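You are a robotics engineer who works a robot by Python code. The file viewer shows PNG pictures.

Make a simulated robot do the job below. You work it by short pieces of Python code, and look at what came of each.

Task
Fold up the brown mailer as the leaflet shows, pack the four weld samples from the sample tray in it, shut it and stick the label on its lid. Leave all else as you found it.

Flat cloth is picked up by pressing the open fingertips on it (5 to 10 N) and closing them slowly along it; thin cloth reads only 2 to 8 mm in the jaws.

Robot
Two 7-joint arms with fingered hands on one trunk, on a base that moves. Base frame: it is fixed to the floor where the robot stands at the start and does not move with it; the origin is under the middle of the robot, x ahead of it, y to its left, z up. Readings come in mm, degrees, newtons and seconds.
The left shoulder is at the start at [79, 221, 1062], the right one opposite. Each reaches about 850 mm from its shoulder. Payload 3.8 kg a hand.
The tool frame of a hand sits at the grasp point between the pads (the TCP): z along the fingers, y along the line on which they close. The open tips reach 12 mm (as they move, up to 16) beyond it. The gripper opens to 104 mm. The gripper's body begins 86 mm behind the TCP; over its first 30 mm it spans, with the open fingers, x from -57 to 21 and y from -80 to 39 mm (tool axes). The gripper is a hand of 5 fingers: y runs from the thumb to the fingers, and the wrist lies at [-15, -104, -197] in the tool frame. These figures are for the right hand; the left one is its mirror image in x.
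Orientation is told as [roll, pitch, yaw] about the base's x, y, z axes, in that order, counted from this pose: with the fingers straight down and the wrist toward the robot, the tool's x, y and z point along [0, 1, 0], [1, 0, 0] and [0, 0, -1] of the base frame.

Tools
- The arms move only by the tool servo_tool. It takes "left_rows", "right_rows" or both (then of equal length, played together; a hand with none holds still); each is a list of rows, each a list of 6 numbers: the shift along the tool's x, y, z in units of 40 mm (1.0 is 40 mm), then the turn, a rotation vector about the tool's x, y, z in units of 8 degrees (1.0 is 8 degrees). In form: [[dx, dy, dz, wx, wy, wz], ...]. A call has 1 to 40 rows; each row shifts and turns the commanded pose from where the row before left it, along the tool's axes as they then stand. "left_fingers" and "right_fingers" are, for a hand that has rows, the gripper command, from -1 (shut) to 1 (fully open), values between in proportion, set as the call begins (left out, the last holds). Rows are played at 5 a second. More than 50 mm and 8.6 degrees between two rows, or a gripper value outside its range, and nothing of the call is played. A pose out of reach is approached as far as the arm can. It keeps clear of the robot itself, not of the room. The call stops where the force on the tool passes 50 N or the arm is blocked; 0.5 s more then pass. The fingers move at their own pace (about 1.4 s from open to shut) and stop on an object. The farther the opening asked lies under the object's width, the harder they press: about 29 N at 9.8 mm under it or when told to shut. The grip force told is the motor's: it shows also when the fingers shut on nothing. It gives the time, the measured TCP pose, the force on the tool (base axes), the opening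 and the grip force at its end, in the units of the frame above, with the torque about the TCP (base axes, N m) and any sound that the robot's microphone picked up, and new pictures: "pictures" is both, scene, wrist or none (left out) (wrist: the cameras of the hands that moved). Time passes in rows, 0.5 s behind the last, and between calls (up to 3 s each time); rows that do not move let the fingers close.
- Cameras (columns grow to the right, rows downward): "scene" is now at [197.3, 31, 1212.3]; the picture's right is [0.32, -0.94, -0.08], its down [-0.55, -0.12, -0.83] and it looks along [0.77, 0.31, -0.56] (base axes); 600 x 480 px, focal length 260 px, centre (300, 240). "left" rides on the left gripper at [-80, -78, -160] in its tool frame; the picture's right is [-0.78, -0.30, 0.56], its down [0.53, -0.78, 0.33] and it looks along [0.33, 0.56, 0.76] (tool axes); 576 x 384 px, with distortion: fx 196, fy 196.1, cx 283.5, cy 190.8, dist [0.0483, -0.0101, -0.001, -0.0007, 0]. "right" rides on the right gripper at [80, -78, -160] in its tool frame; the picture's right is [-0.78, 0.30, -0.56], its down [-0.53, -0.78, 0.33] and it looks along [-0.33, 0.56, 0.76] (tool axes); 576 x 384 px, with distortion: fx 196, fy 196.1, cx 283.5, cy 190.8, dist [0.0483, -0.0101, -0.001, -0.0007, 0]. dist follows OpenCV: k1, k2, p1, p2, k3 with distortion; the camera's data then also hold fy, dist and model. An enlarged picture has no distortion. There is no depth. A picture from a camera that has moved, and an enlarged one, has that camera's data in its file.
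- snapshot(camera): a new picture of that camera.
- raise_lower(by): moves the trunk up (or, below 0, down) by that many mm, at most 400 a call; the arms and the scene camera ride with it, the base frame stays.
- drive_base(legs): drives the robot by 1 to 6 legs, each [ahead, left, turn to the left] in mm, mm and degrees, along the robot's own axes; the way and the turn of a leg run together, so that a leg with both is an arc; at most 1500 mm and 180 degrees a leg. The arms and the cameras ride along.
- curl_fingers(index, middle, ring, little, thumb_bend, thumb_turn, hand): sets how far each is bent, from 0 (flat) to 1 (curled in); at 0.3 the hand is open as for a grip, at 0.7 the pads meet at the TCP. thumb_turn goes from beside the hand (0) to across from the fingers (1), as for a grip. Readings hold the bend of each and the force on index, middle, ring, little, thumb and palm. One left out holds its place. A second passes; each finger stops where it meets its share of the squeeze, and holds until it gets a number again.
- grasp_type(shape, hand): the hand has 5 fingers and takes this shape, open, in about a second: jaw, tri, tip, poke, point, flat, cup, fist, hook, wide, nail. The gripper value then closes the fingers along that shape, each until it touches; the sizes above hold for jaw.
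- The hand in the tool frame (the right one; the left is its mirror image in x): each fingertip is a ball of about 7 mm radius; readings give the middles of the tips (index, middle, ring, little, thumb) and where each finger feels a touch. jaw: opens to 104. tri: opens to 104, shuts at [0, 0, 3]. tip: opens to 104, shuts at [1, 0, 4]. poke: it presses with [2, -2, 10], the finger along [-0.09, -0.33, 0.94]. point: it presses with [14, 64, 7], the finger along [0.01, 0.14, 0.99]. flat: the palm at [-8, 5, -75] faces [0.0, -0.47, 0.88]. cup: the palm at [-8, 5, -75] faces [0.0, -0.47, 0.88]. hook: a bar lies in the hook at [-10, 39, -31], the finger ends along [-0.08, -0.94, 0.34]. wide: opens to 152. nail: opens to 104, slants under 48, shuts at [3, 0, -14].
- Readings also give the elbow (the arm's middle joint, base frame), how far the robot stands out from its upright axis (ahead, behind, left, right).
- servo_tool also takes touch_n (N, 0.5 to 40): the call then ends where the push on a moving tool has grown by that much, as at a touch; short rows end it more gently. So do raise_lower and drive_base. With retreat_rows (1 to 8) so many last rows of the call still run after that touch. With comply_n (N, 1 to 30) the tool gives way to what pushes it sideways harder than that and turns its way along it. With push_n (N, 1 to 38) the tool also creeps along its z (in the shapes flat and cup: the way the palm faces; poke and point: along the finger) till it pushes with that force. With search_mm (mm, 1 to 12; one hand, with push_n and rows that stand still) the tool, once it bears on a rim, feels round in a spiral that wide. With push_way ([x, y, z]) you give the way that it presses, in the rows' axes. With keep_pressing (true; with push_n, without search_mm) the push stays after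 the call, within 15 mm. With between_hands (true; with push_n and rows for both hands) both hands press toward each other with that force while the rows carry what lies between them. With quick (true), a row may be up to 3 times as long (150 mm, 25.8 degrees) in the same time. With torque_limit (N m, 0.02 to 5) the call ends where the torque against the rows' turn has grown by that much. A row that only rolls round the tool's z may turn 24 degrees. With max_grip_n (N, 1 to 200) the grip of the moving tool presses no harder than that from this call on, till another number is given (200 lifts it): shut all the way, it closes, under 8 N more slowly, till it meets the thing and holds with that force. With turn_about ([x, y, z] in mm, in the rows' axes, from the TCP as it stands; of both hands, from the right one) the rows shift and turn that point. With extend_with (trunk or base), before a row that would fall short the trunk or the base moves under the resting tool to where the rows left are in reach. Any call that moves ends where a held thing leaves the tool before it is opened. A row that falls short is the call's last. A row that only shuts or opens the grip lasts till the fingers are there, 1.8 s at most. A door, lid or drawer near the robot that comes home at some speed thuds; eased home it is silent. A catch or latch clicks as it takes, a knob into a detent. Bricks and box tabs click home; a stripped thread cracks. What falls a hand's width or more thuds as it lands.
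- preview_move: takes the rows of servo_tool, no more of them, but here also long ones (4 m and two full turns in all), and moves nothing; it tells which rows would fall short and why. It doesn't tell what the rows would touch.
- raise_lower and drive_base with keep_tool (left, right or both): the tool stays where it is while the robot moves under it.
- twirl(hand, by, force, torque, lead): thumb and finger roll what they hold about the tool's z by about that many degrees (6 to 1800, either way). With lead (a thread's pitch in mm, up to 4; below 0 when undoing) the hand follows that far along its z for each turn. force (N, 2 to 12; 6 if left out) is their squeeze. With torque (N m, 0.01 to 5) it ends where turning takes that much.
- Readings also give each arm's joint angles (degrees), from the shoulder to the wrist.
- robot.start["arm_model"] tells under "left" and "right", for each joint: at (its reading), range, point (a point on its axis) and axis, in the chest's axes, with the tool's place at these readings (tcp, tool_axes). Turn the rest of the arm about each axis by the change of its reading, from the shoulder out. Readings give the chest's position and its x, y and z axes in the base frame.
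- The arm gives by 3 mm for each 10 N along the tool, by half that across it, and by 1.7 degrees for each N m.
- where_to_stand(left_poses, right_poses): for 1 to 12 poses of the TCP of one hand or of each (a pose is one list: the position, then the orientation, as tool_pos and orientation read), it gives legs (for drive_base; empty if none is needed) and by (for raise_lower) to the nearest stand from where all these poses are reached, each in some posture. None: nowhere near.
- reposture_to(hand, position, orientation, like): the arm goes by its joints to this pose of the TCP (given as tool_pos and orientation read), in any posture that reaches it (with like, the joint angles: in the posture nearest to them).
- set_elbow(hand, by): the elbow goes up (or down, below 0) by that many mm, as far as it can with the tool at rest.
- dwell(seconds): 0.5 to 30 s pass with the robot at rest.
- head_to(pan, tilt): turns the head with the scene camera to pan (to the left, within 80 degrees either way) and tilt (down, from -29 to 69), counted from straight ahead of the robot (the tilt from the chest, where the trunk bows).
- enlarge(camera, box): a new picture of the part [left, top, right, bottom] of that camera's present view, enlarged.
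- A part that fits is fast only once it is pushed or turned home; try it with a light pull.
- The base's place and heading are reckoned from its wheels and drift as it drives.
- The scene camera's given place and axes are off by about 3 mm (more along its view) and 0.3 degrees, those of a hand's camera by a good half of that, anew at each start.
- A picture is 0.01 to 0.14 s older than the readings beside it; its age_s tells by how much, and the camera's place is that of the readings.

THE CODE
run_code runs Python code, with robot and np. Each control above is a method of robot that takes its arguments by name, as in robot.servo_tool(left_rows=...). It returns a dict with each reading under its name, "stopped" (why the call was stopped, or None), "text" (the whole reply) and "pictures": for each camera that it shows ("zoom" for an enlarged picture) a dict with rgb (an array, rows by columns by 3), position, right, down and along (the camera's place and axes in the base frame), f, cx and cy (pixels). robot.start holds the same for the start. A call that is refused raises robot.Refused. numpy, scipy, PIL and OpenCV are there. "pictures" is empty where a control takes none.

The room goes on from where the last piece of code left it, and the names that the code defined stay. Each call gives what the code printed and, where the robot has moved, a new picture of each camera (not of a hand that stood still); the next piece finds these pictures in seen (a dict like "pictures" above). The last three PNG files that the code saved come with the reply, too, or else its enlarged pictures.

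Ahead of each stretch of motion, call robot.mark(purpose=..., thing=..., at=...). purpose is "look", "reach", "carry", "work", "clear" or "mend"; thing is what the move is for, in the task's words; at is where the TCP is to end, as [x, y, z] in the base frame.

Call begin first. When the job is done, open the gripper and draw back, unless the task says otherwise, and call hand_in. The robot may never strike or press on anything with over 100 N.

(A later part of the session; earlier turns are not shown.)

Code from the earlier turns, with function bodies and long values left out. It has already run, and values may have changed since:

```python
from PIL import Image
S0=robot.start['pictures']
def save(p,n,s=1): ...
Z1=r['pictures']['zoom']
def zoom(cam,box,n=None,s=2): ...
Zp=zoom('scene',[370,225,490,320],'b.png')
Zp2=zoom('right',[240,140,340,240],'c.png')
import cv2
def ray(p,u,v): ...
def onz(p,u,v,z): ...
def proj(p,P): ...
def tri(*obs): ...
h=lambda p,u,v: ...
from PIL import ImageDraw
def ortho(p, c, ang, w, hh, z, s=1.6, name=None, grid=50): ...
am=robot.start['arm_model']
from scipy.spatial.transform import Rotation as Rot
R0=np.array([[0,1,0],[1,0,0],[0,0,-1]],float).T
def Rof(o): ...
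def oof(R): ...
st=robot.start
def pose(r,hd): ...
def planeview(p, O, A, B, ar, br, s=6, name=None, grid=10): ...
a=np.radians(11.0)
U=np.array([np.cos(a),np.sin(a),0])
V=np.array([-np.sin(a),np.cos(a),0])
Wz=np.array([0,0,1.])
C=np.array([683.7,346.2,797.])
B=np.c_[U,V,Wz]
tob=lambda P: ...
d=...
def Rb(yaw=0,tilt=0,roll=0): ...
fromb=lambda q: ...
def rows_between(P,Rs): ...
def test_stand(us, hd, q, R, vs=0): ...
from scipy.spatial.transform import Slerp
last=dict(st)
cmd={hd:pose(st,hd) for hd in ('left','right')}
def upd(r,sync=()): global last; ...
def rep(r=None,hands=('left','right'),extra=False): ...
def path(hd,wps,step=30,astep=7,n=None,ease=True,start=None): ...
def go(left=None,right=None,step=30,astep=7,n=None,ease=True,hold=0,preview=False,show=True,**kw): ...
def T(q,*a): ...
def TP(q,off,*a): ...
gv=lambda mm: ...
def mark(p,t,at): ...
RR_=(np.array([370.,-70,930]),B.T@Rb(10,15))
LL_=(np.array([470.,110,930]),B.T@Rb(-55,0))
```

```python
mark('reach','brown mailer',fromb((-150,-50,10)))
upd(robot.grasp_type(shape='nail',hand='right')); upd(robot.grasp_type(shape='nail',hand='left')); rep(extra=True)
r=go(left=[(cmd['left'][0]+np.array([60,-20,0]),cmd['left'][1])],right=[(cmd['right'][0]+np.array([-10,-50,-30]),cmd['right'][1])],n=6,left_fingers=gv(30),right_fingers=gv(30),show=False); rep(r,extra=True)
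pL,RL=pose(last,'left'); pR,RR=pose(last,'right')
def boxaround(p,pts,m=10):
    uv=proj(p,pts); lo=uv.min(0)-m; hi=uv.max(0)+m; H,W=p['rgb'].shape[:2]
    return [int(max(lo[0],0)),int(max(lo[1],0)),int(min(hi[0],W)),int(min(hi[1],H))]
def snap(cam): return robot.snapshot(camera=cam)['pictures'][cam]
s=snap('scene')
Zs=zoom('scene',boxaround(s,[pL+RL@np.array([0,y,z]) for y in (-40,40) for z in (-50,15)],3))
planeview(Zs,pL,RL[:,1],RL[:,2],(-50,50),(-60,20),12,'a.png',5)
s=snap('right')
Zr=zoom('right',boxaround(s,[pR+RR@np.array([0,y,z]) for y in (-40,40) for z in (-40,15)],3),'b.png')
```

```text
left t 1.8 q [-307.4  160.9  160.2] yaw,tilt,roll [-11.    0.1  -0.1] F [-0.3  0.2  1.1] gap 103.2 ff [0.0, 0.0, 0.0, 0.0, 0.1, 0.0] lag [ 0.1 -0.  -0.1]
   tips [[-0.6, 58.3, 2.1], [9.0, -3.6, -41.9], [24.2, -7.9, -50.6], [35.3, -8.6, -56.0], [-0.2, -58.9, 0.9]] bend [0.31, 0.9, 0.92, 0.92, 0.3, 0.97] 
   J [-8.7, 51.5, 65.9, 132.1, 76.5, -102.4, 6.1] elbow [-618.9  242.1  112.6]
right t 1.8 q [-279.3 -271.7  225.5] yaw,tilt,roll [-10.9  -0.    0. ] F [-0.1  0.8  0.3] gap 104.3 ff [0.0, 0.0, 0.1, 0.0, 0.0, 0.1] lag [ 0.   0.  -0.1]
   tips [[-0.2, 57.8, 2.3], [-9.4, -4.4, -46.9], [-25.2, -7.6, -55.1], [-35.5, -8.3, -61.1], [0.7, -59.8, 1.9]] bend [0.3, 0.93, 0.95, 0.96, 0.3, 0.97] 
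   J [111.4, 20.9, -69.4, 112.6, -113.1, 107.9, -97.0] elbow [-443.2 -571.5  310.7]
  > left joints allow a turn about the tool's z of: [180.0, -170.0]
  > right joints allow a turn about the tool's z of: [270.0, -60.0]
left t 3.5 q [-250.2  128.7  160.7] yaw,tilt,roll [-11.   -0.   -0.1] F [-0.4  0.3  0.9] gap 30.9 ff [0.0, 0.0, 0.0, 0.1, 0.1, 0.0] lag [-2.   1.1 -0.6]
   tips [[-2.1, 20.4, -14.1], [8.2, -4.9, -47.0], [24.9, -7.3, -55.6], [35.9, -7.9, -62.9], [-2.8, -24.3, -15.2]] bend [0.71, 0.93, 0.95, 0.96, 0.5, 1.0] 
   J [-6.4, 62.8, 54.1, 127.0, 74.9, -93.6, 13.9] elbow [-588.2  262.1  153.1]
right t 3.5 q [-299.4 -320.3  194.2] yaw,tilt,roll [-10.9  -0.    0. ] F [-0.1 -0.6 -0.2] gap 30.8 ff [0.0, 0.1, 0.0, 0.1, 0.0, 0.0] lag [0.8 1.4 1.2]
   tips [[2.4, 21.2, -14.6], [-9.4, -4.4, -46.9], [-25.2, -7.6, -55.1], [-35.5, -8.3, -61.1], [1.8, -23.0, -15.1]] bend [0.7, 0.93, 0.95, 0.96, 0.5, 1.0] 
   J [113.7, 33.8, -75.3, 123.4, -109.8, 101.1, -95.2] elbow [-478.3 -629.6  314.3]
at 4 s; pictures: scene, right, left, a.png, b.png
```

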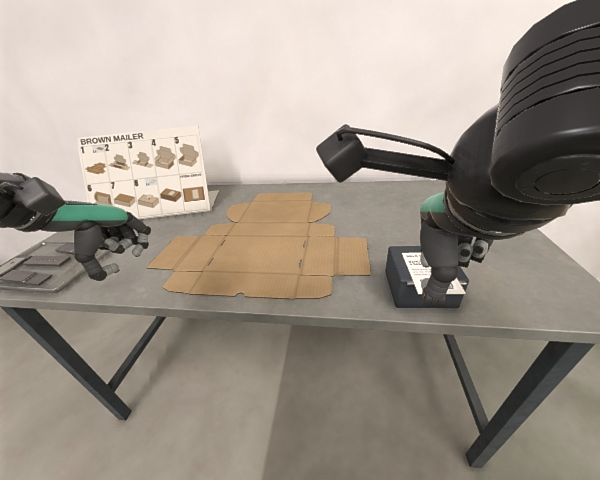

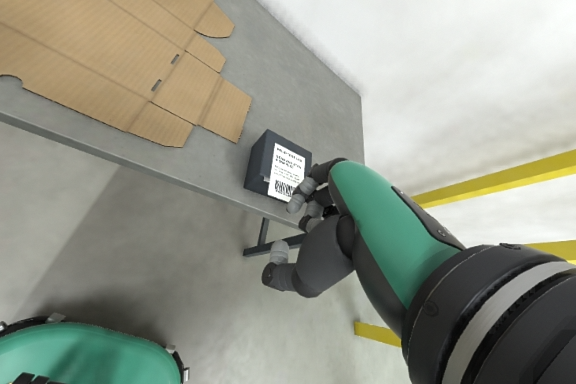

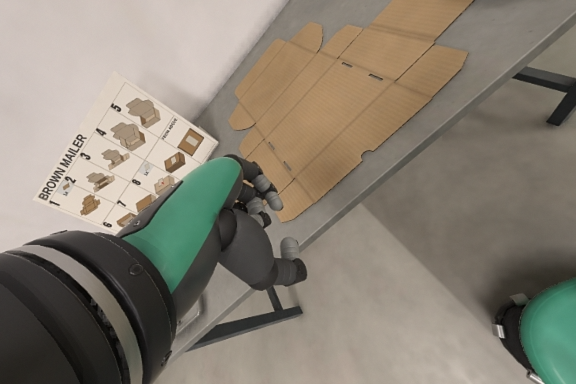

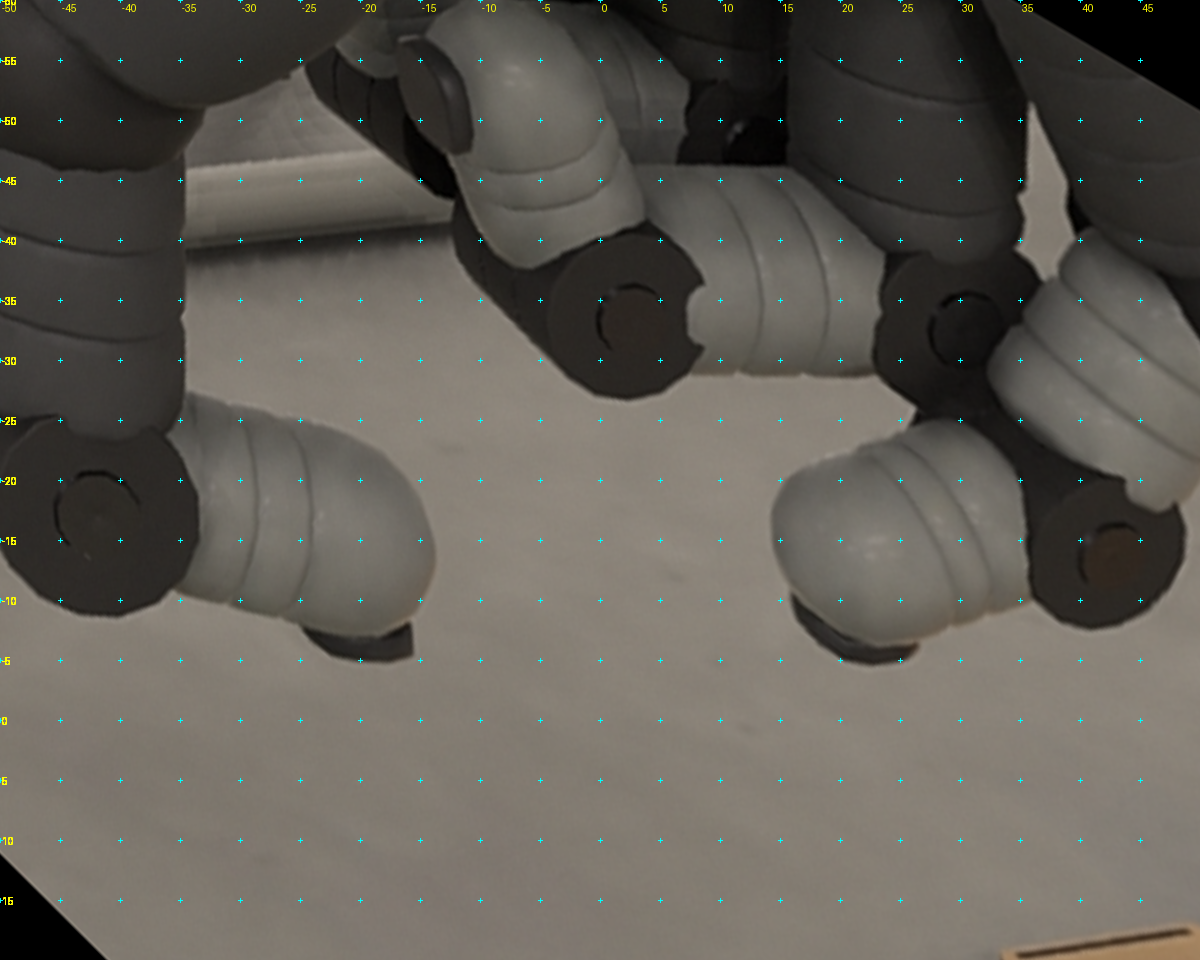

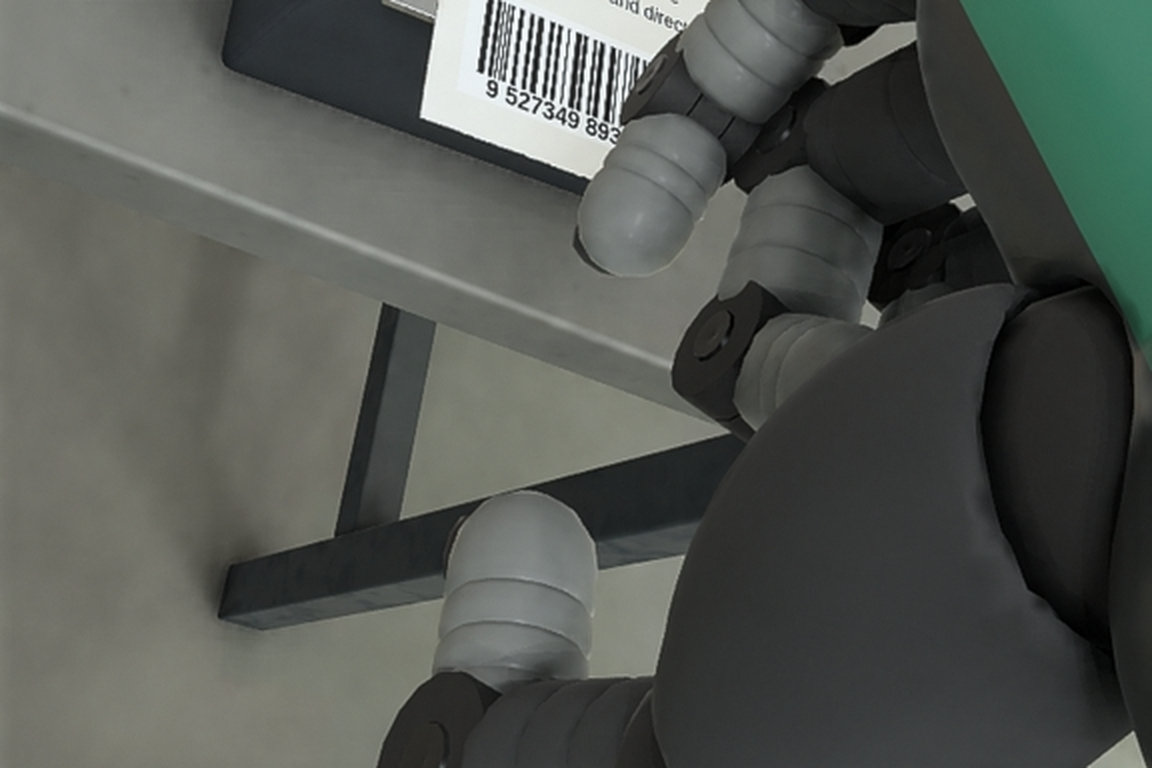

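```python
mark('reach','brown mailer',fromb((-150,-50,10)))
upd(robot.drive_base(legs=[[220,230,10.9]]),sync=('left','right')); print(last['robot x, y, heading'], tob([*last['robot x, y, heading'][:2],0]))
r=upd(robot.head_to(pan=0,tilt=33),sync=('left','right')); rep(r,extra=True)
S1={c:snap(c) for c in ('scene','left','right')}
for c,n in zip(S1,'abc'): ortho(S1[c],C+100*U,11,700,650,800,1.7,n+'.png')
```

```text
[201.6, 251.2, 11.2] [-491.4   -1.3 -797. ]
left t 7.2 q [-81.3 426.2 160.6] yaw,tilt,roll [0.2 0.1 0. ] F [0.1 1.  0.2] gap 29.8 ff [0.1, 0.0, 0.2, 0.0, 0.1, 0.0] lag [0. 0. 0.]
   tips [[-1.9, 21.6, -12.4], [8.2, -4.9, -47.0], [24.9, -7.3, -55.6], [35.9, -7.9, -62.9], [-2.1, -23.0, -15.4]] bend [0.7, 0.93, 0.95, 0.96, 0.5, 1.0] 
   J [-6.4, 62.7, 54.1, 127.1, 74.8, -93.5, 13.9] elbow [-441.4  490.4  153.8]
right t 7.2 q [-41.  -24.  193.6] yaw,tilt,roll [ 0.2 -0.   0.1] F [-0.8  0.5 -0.5] gap 30.8 ff [0.0, 0.0, 0.1, 0.0, 0.0, 0.0] lag [0. 0. 0.]
   tips [[2.4, 21.2, -14.6], [-9.4, -4.4, -46.9], [-25.2, -7.6, -55.1], [-35.5, -8.3, -61.1], [1.8, -23.0, -15.1]] bend [0.7, 0.93, 0.95, 0.96, 0.5, 1.0] 
   J [113.8, 33.7, -75.3, 123.4, -109.7, 101.1, -95.2] elbow [-159.3 -360.6  312.8]
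at 7 s; pictures: scene, right, left, a.png, b.png, c.png
```

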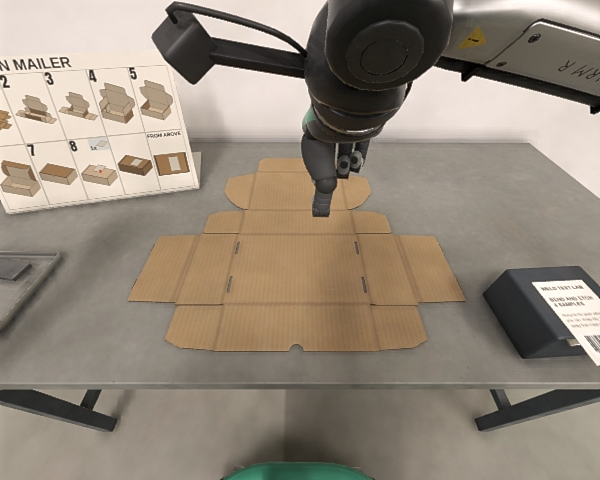

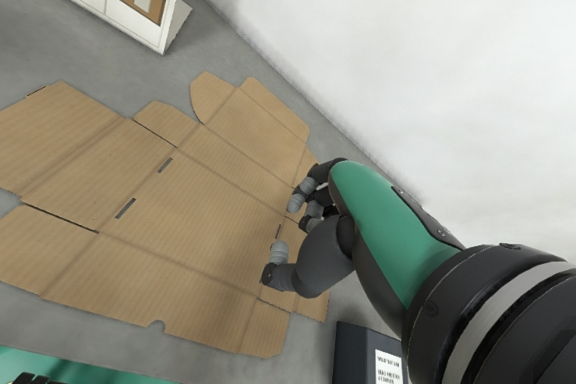

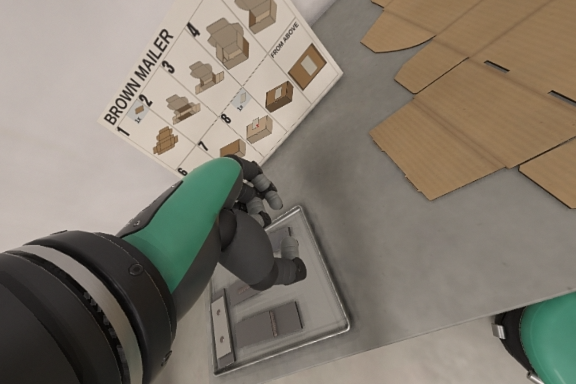

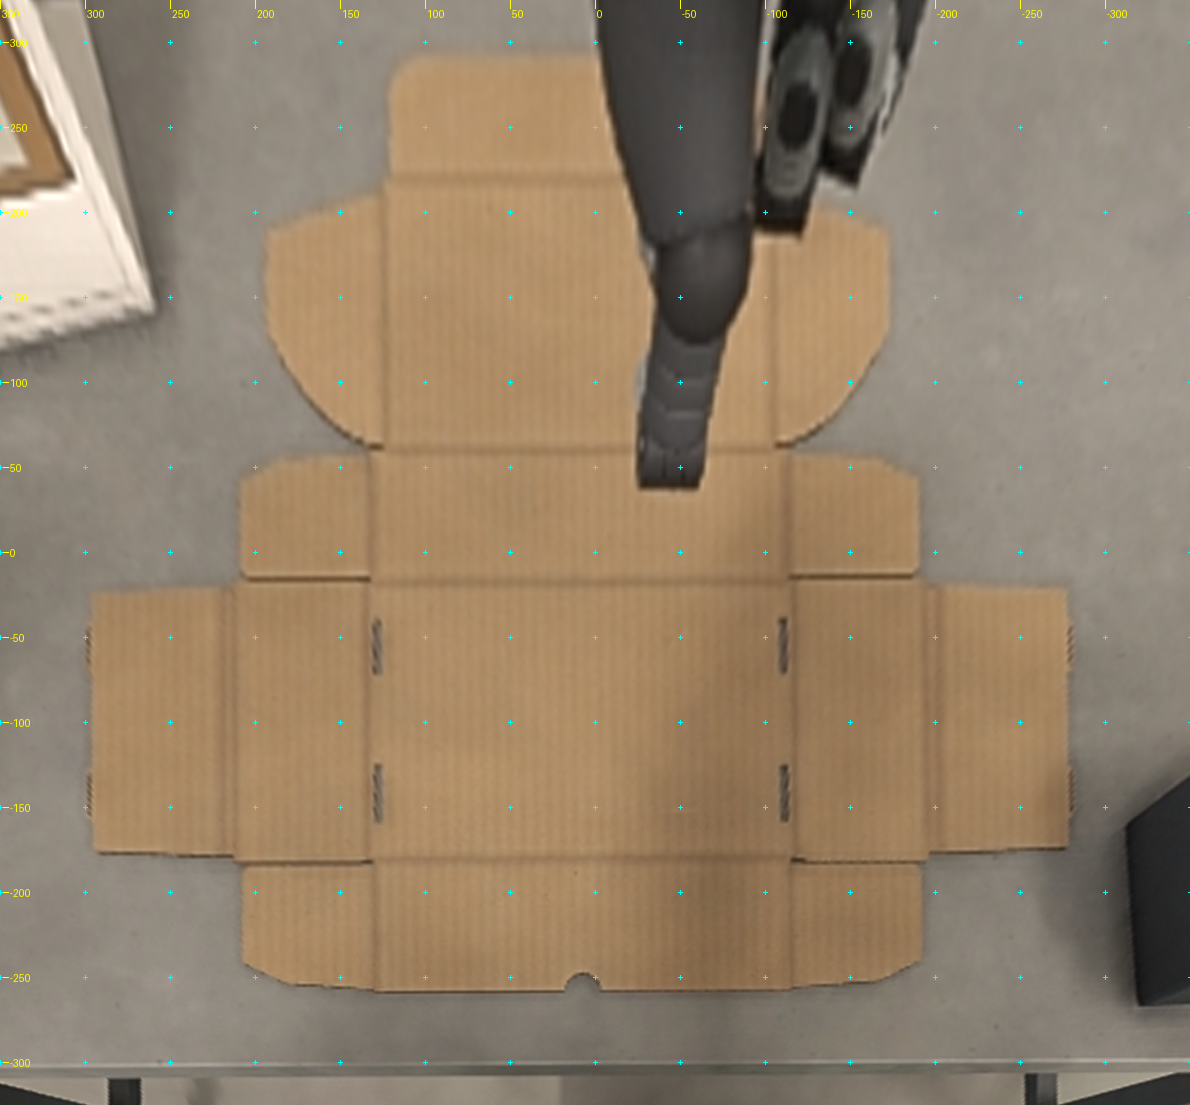

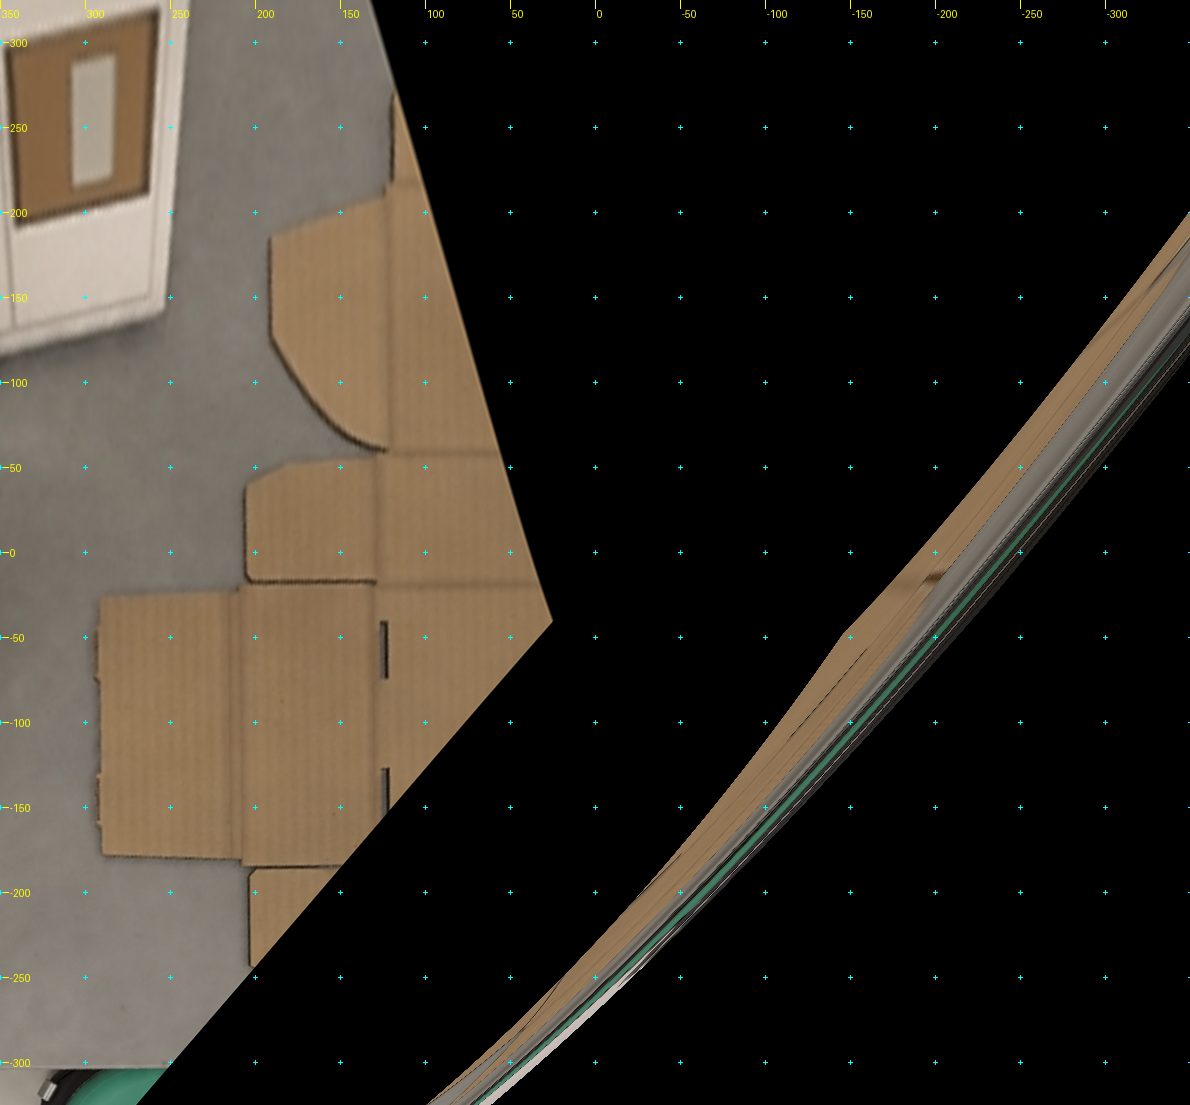

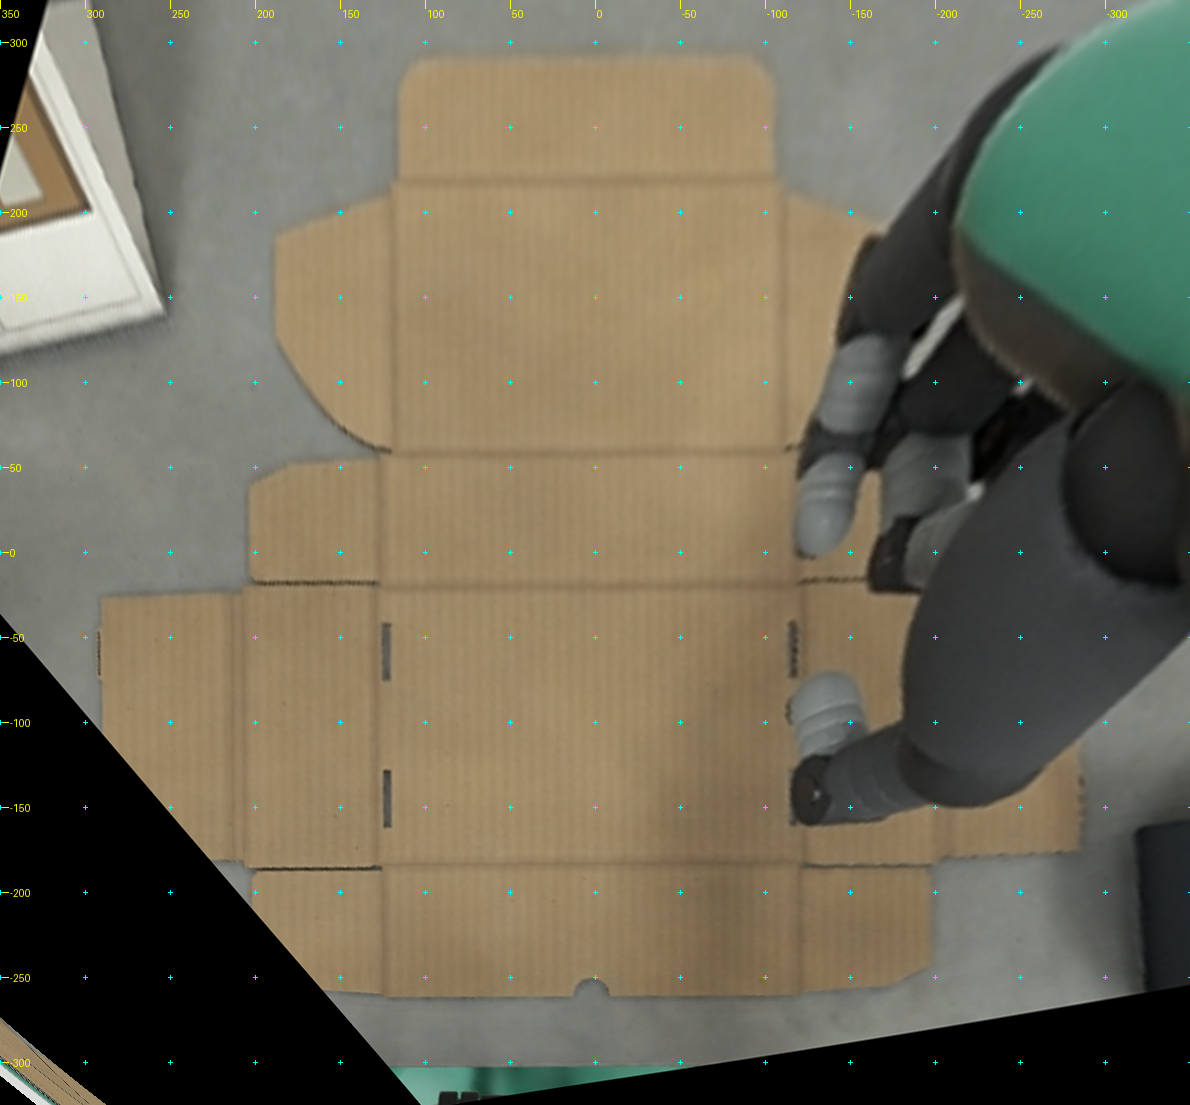

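```python
ZT1=zoom('left',[195,190,365,384],'a.png')
ZLf=zoom('scene',[140,135,205,195],'b.png')
ZLf2=zoom('scene',[0,130,90,215],'c.png')
C=C+B@np.array([-1,4,0.]); a=np.radians(11.3); U=np.array([np.cos(a),np.sin(a),0]); V=np.array([-np.sin(a),np.cos(a),0]); B=np.c_[U,V,Wz]
C0=C.copy(); B0=B.copy()
```

```text
at 7 s; pictures: a.png, b.png, c.png
```

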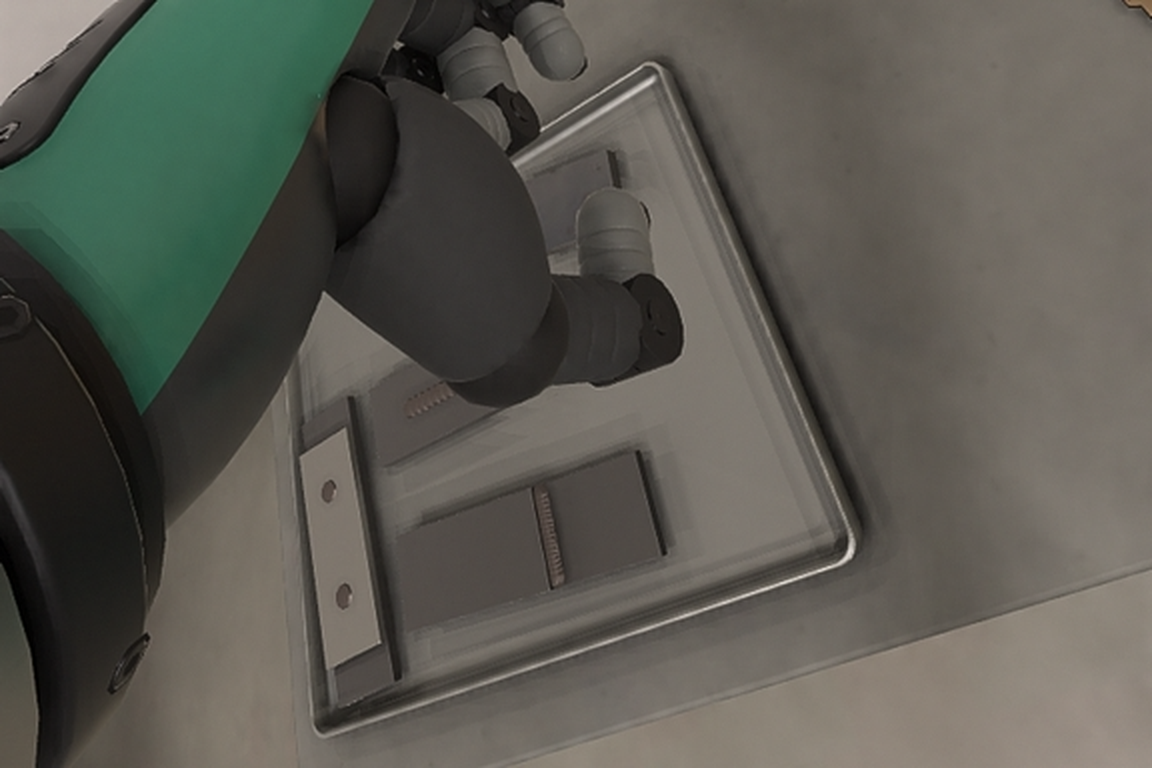

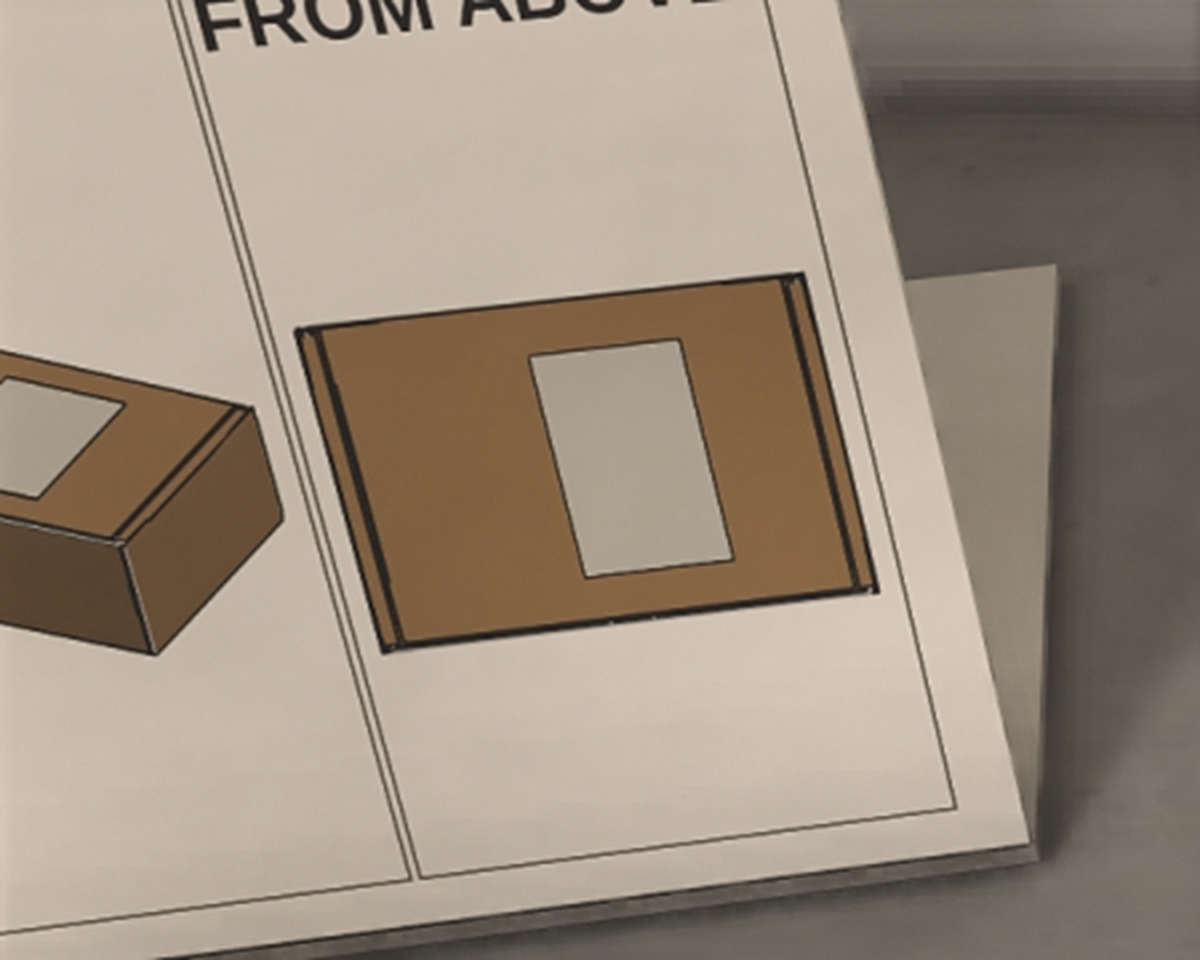

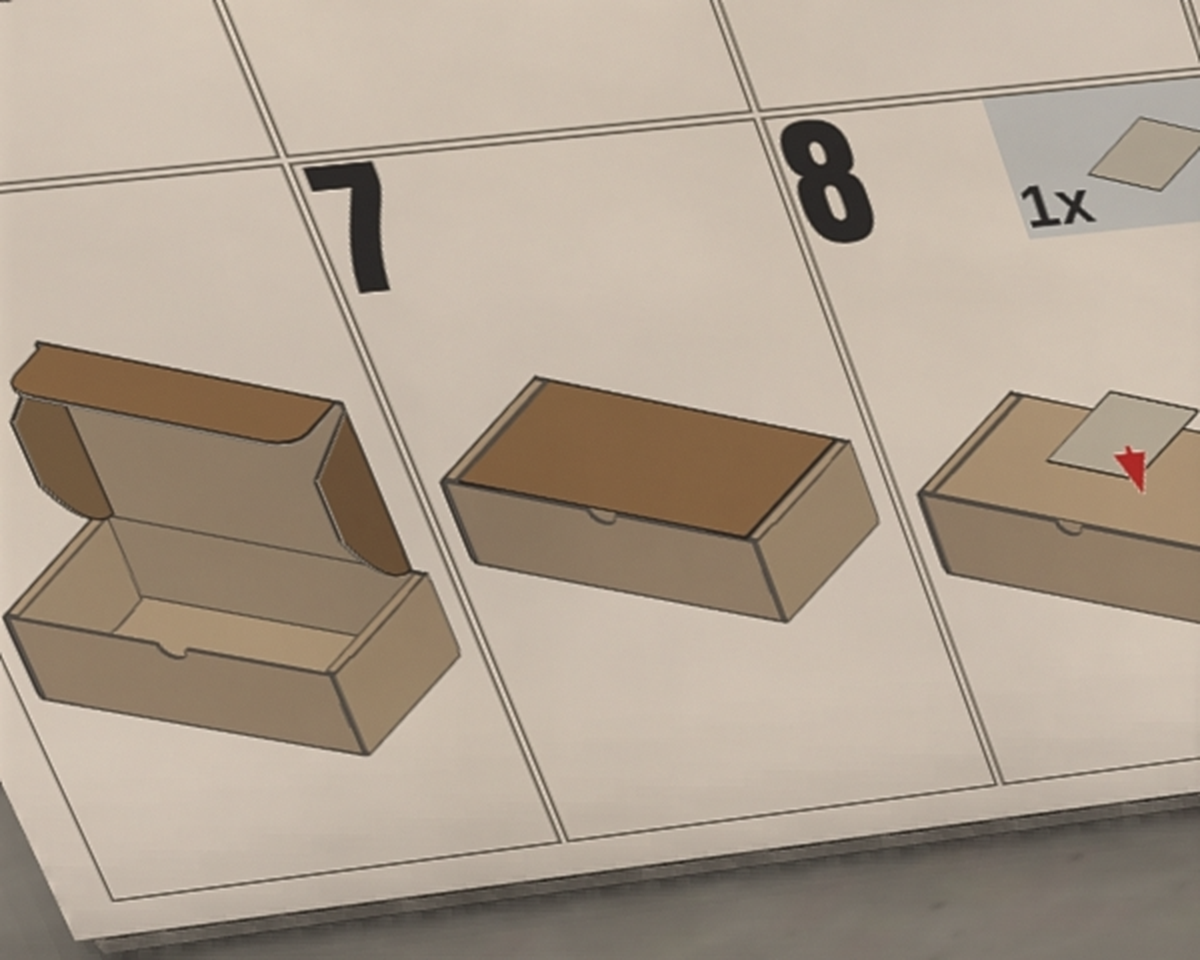

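```python
# ---- blank model (flat coords u,v; top face 3 mm over the table)
PAN={}
def addp(n,par,poly,h0=None,hd=None): PAN[n]=dict(par=par,poly=np.array(poly,float),h0=h0,hd=hd)
addp('base',None,[(-81,-125.5),(81,-125.5),(81,125.5),(-81,125.5)])
addp('front','base',[(-81,-123),(-159.5,-123),(-159.5,123),(-81,123)],(-81,0),(-1,0))
addp('back','base',[(81,-123),(159.5,-123),(159.5,123),(81,123)],(81,0),(1,0))
addp('lid','back',[(159.5,-114),(318.5,-114),(318.5,114),(159.5,114)],(159.5,0),(1,0))
addp('tuck','lid',[(318.5,-110),(375,-110),(386,-104),(391,-92),(391,92),(386,104),(375,110),(318.5,110)],(318.5,0),(1,0))
for s,n in ((1,'L'),(-1,'R')):
    addp('fe'+n,'front',[(-84,s*123),(-84,s*200),(-141,s*200),(-154,s*175),(-157,s*123)],(0,s*123),(0,s))
    addp('be'+n,'back',[(84,s*123),(84,s*200),(141,s*200),(154,s*175),(157,s*123)],(0,s*123),(0,s))
    addp('le'+n,'lid',[(162,s*114),(168,s*135),(190,s*160),(229,s*184),(289,s*184),(312,s*114)],(0,s*114),(0,s))
    addp('so'+n,'base',[(-82,s*125.5),(-82,s*204),(82,s*204),(82,s*125.5)],(0,s*125.5),(0,s))
    addp('sr'+n,'so'+n,[(-79,s*204),(-79,s*211.5),(79,s*211.5),(79,s*204)],(0,s*204),(0,s))
    addp('si'+n,'sr'+n,[(-79,s*211.5),(-77,s*288),(77,s*288),(79,s*211.5)],(0,s*211.5),(0,s))
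ANG={k:0. for k in PAN}; HW=1.5
def ptf(n,A):
    p=PAN[n]
    if p['par'] is None: return np.eye(3),np.zeros(3)
    Rp,tp=ptf(p['par'],A); d=np.r_[p['hd'],0.]; ax=np.cross(d,[0,0,1.]); R=Rot.from_rotvec(ax*np.radians(A[n])).as_matrix(); h0=np.r_[p['h0'],HW]
    return Rp@R,Rp@(h0-R@h0)+tp
def ppt(n,u,v,w=HW,A=None,**kw):
    A=dict(A or ANG,**kw); R,t=ptf(n,A); return R@np.array([u,v,w],float)+t
def ppoly(n,A=None,w=HW):
    R,t=ptf(n,A or ANG); P=PAN[n]['poly']; return np.c_[P,np.full(len(P),w)]@R.T+t
def overlay(p,name,A=None,s=2,w=3,only=None,pts=()):
    I=Image.fromarray(p['rgb']); I=I.resize((int(I.width*s),int(I.height*s)),Image.LANCZOS); d=ImageDraw.Draw(I)
    for n in (only or PAN):
        P=ppoly(n,A,w)@B.T+C; P=np.vstack([P,P[:1]])
        Q=np.vstack([np.linspace(P[i],P[i+1],8) for i in range(len(P)-1)])
        ok=((Q-p['position'])@p['along'])>0.35*np.linalg.norm(Q-p['position'],axis=1)
        uv=(proj(p,Q)+.5)*s
        for i in range(len(Q)-1):
            if ok[i] and ok[i+1]: d.line([*uv[i],*uv[i+1]],fill=(0,255,255))
    for q in pts:
        x,y=(proj(p,fromb(q))[0]+.5)*s; d.ellipse([x-3,y-3,x+3,y+3],outline=(255,0,0))
    I.save(name)
# ---- hand model: spheres in the tool frame
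def caps(a,b,ra,rb=None,n=None):
    a=np.array(a,float);b=np.array(b,float);rb=ra if rb is None else rb;n=n or max(2,int(np.linalg.norm(b-a)/(0.7*min(ra,rb)))+1)
    return np.c_[np.linspace(a,b,n),np.linspace(ra,rb,n)]
def handmodel(hd,kind='nail',gap=36):
    M={'wrist':caps((-15,-104,-197),(-15,-62,-141),48,44),'cam':np.vstack([[[85,-86,-170,27]],caps((25,-85,-170),(85,-86,-170),13)]),
       'palm':np.vstack([caps((x,-48,-116),(x,26,-80),17,13) for x in (8,-8,-26,-43)])}
    g=gap/2+7
    if kind=='nail':
        ip=(1,-g-23,-22); dip=(4,g+19,-20); pip=(7,max(g+30,52),-44); t=(2,-g,-15); i=(2,g-2,-14)
    else:
        ip=(0,-g+8*(gap/104)-3*(1-gap/104),-21); dip=(5,g+(8-11*gap/104),-14); pip=(8,g+(20-30*gap/104),-36); t=(0,-g,2); i=(1,g,3)
    mc=(1,(ip[1]-25)/2-2,-55)
    M['thumb']=np.vstack([caps((2,-22,-85),mc,17,14),caps(mc,ip,11,9),caps(ip,t,9,7.5)])
    M['index']=np.vstack([caps((9,32,-78),pip,10,9),caps(pip,dip,9,8),caps(dip,i,8,7)])
    if kind=='jaw':
        M['others']=np.vstack([np.vstack([caps((x,32,-78),(x,pip[1]+3,-38),10,9),caps((x,pip[1]+3,-38),(x,g,z),9,7)]) for x,z in ((-11,4),(-28,0),(-43,-15))])
    else:
        M['others']=np.vstack([np.vstack([caps((x,32,-78),(x,32+dy,-36+dz),10,9),caps((x,32+dy,-36+dz),(x,4+dy,-34+dz),9,8),caps((x,4+dy,-34+dz),(x,-5+dy,-48+dz),8,7)]) for x,dy,dz in ((-10,0,0),(-26,-3,-7),(-40,-6,-13))])
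    if hd=='left':
        for k in M: M[k]=M[k]*np.array([-1,1,1,1])
    return M
def placed(M,P,R): return {k:np.c_[tob(P+v[:,:3]@R.T),v[:,3]] for k,v in M.items()}
def dpanel(S,n,A):
    R,t=ptf(n,A); L=(S[:,:3]-t)@R; poly=PAN[n]['poly'].astype(np.float32)
    d2=np.array([max(0,-cv2.pointPolygonTest(poly,(float(x),float(y)),True)) for x,y in L[:,:2]])
    return (np.hypot(d2,L[:,2]-HW)-1.5-S[:,3]).min()
def dbox(S,lo,hi):
    L=(S[:,:3]@B.T+C-C0)@B0
    return (np.linalg.norm(np.maximum(0,np.maximum(np.array(lo)-L,L-np.array(hi))),axis=1)-S[:,3]).min()
def clear(H,A=None,H2=None,lim=10,skip=()):
    A=A or ANG; out=[]
    for k,S in H.items():
        for n in PAN:
            if n in skip: continue
            d=dpanel(S,n,A)
            if d<lim: out.append((round(d),k,n))
        d=dbox(S,(-210,-445,0),(-60,-322,88))
        if d<lim+10: out.append((round(d),k,'dispenser'))
        d=(S[:,2]-S[:,3]).min()
        if d<lim and k in('wrist','cam','palm','others'): out.append((round(d),k,'table'))
        if H2:
            for k2,S2 in H2.items():
                d=(np.linalg.norm(S[:,None,:3]-S2[None,:,:3],axis=2)-S[:,None,3]-S2[None,:,3]).min()
                if d<lim+15: out.append((round(d),k,'other '+k2))
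    return sorted(out)
NF=np.array([2,-24,-6.3])
Lh=T((10,45,12+25),-85,0); Rh=TP((-168,-48,12),NF,0,7)
HL=placed(handmodel('left','tip',70),*T((10,45,12),-85,0))
for q in [(-163,-48,0),(-130,-48,60),(-60,-48,55)]:
    print(clear(placed(handmodel('right','nail',40),*TP(q,NF,0,7)),None,HL))
go(left=[T((-20,200,120),-55,0),Lh],right=[T((-130,-48,90),0,5),Rh],preview=True)
```

```text
[(1, 'thumb', 'front'), (4, 'index', 'front')]
[]
[]
15 rows: right hand would fall short: row 8, 9, 10, 11, 12, 13, 14 (row 8: joint 4 at its end (1 is at the shoulder); short by 9.0 mm and 0.0 degrees; the last pose is in reach with the trunk moved by 50.0 mm; with extend_with the robot looks for a place from which the rows are in reach)
left fingertips at the last pose, as now bent (base frame): [[687.0, 374.0, 848.0], [690.0, 402.0, 882.0], [705.0, 410.0, 890.0], [715.0, 414.0, 897.0], [674.0, 418.0, 850.0]]
right fingertips at the last pose, as now bent (base frame): [[570.0, 279.0, 824.0], [543.0, 263.0, 853.0], [542.0, 246.0, 861.0], [543.0, 235.0, 868.0], [526.0, 270.0, 819.0]]
at 7 s; pictures: scene
```

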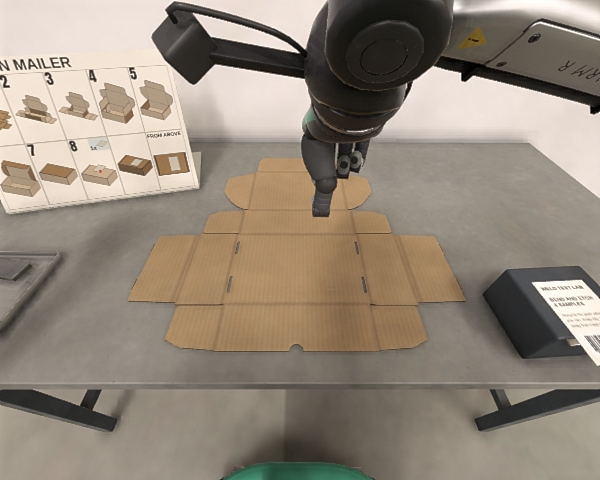

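```python
def fk(hd,J,chest=None):
    m=am[hd]; R=np.eye(3); t=np.zeros(3); pts=[]
    for i in range(7):
        p=np.array(m['point'][i]); pts.append(R@p+t)
        Ri=Rot.from_rotvec(np.array(m['axis'][i])*np.radians(J[i]-m['at'][i])).as_matrix()
        t=R@(p-Ri@p)+t; R=R@Ri
    cp,ca=chest or (np.array(last['chest position']),np.array(last['chest axes']).T)
    return cp+ca@(R@np.array(m['tcp'])+t), ca@R@np.array(m['tool_axes']).T, np.array(pts)@ca.T+cp
for hd in ('left','right'):
    P,R,pts=fk(hd,last[hd+'_joint angles']); print(P-last[hd+'_tool_pos'],oof(R),tob(pts[1]),tob(pts[3]),tob(pts[5]))
for e in (2,20,40,60,120,130,135,140,144):
    J=list(last['right_joint angles']);J[3]=e; pts=fk('right',J)[2]; print(e,round(np.linalg.norm(pts[5]-pts[1])),end='; ')
sh=fk('right',last['right_joint angles'])[2][1]
print()
for nm,t in [('front',Rh),('via',T((-130,-48,90),0,5)),('backear',TP((120,-205,0),NF,90,7)),('backear2',T((140,-123,40),70,0)),('side',TP((0,-295,0),NF,90,7))]:
    print(nm,np.linalg.norm(t[0]+t[1]@np.array([-15,-104,-197])-sh))
```

```text
[0.1 0.5 1.5] [-0.  -0.  11.2] [-411.7  219.5  265.1] [-434.4  490.   153.5] [-182.5  438.5  359.2]
[-0.6  1.   2. ] [-0.  -0.  11.2] [-412.6 -222.7  265.1] [-158.9 -361.4  316. ] [-145.1  -41.6  392.9]
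2 621; 20 621; 40 603; 60 567; 120 363; 130 317; 135 294; 140 270; 144 250; 
front 224.5821777927327
via 227.68179934941557
backear 562.6410331584764
backear2 531.8510826544773
side 471.6477964927692
at 7 s; pictures: none, as the robot has not moved
```

```python
mark('reach','brown mailer',Rh[0])
r=upd(robot.raise_lower(by=60),sync=('left','right')); rep(r); print(last['chest position'],last['chest axes'],last['trunk travel left (down, up)'])
sh=fk('right',last['right_joint angles'])[2][1]; print(tob(sh))
for nm,t in [('front',Rh),('via',T((-120,-48,70),0,5)),('backear',TP((120,-205,0),NF,90,7)),('backear2',T((140,-123,40),70,0)),('side',TP((0,-295,0),NF,90,7))]:
    print(nm,np.linalg.norm(t[0]+t[1]@np.array([-15,-104,-197])-sh))
go(left=[T((-20,200,120),-55,0),Lh],right=[T((-105,-45,70),0,5),Rh],preview=True)
```

```text
left t 8.5 q [-77.5 423.6 220.2] yaw,tilt,roll [-0.1 -0.  -0.1] F [-0.3  0.1  0.8] gap 29.8 ff [0.0, 0.0, 0.0, 0.0, 0.1, 0.0] lag [0. 0. 0.]
right t 8.5 q [-39.6 -27.1 253. ] yaw,tilt,roll [-0.1 -0.2  0. ] F [-1.4 -1.   0.3] gap 30.8 ff [0.0, 0.0, 0.0, 0.0, 0.1, 0.0] lag [0. 0. 0.]
[216.9, 256.3, 1135.9] [[0.9683, 0.1915, -0.1605], [-0.194, 0.981, -0.0002], [0.1574, 0.0313, 0.987]] [-209.0, 247.0]
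[-435.6 -222.   332.8]
front 267.95880102892795
via 262.5737575651838
backear 598.9175158033346
backear2 562.3614345493477
side 509.1143687205607
16 rows: every row is in reach
left fingertips at the last pose, as now bent (base frame): [[686.0, 374.0, 847.0], [690.0, 402.0, 881.0], [704.0, 409.0, 889.0], [715.0, 413.0, 896.0], [674.0, 417.0, 849.0]]
right fingertips at the last pose, as now bent (base frame): [[571.0, 279.0, 824.0], [543.0, 263.0, 853.0], [543.0, 246.0, 861.0], [543.0, 235.0, 867.0], [527.0, 270.0, 819.0]]
at 9 s; pictures: scene, right, left
```

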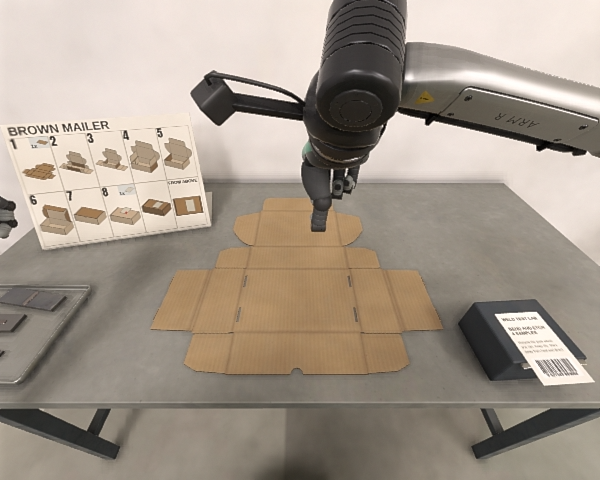

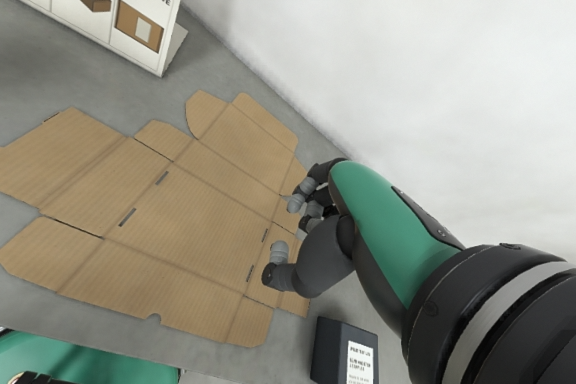

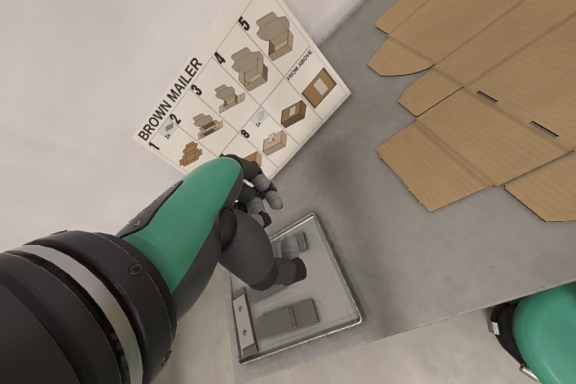

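```python
mark('reach','brown mailer',Rh[0])
Lh=T((10,45,22),-85,0)
r=go(left=[T((-20,200,120),-55,0),T((8,55,45),-82,0),Lh],right=[T((-105,-45,70),0,5),Rh],left_fingers=gv(72),right_fingers=gv(40),show=False); rep(r,extra=True)
def press(hd,N,n=4,keep=True,**kw):
    r=upd(robot.servo_tool(**{hd+'_rows':[[0]*6]*n},push_n=N,keep_pressing=keep,**kw),sync=(hd,)); rep(r,(hd,)); return r
def tips(hd):
    p,R=pose(last,hd); return tob(p+np.array(last[hd+'_fingertips'])@R.T)
print(tips('left'),tips('right'))
overlay(snap('right'),'a.png'); overlay(snap('left'),'b.png')
```

```text
> left joints allow a turn about the tool's z of: [140.0, -140.0]
  > right joints allow a turn about the tool's z of: [280.0, -80.0]
left t 12.3 q [10.4 43.8 20.7] yaw,tilt,roll [-85.    0.1  -0.2] F [ 0.1 -0.2 -0.7] gap 71.8 ff [0.0, 0.1, 0.1, 0.0, 0.0, 0.0] lag [-0.4  1.2  1.3]
   tips [[0.5, 43.0, 3.7], [8.2, -4.9, -47.0], [24.9, -7.3, -55.6], [35.9, -7.9, -62.9], [-0.2, -43.8, 2.5]] bend [0.42, 0.93, 0.95, 0.96, 0.42, 1.0] 
   J [48.7, 26.4, -39.6, 92.7, 71.1, -81.3, -44.3] elbow [-244.7  329.4  139.8]
right t 12.3 q [-142.8  -49.7    9.6] yaw,tilt,roll [-0.1  7.5 -0. ] F [-0.1 -0.9  0.2] gap 40.4 ff [0.0, 0.0, 0.1, 0.0, 0.0, 0.1] lag [-0.6 -0.3 -0.9]
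   tips [[1.0, 26.9, -14.3], [-9.4, -4.4, -46.9], [-25.2, -7.6, -55.1], [-35.5, -8.3, -61.1], [0.5, -28.4, -14.2]] bend [0.64, 0.93, 0.95, 0.96, 0.43, 1.0] 
   J [88.1, 36.2, -114.1, 140.3, -161.4, 94.7, -68.0] elbow [-191.9 -373.8  273.9]
[[14.7  1.  17.1]
 [18.3 49.5 67.7]
 [34.8 53.3 76.2]
 [45.7 54.9 83.5]
 [ 6.4 87.4 18.1]] [[-118.   -48.8   27.3]
 [-153.3  -59.1   55.5]
 [-157.5  -74.9   63.2]
 [-159.   -85.2   69.1]
 [-172.8  -49.2   20. ]]
at 12 s; pictures: scene, right, left, a.png, b.png
```

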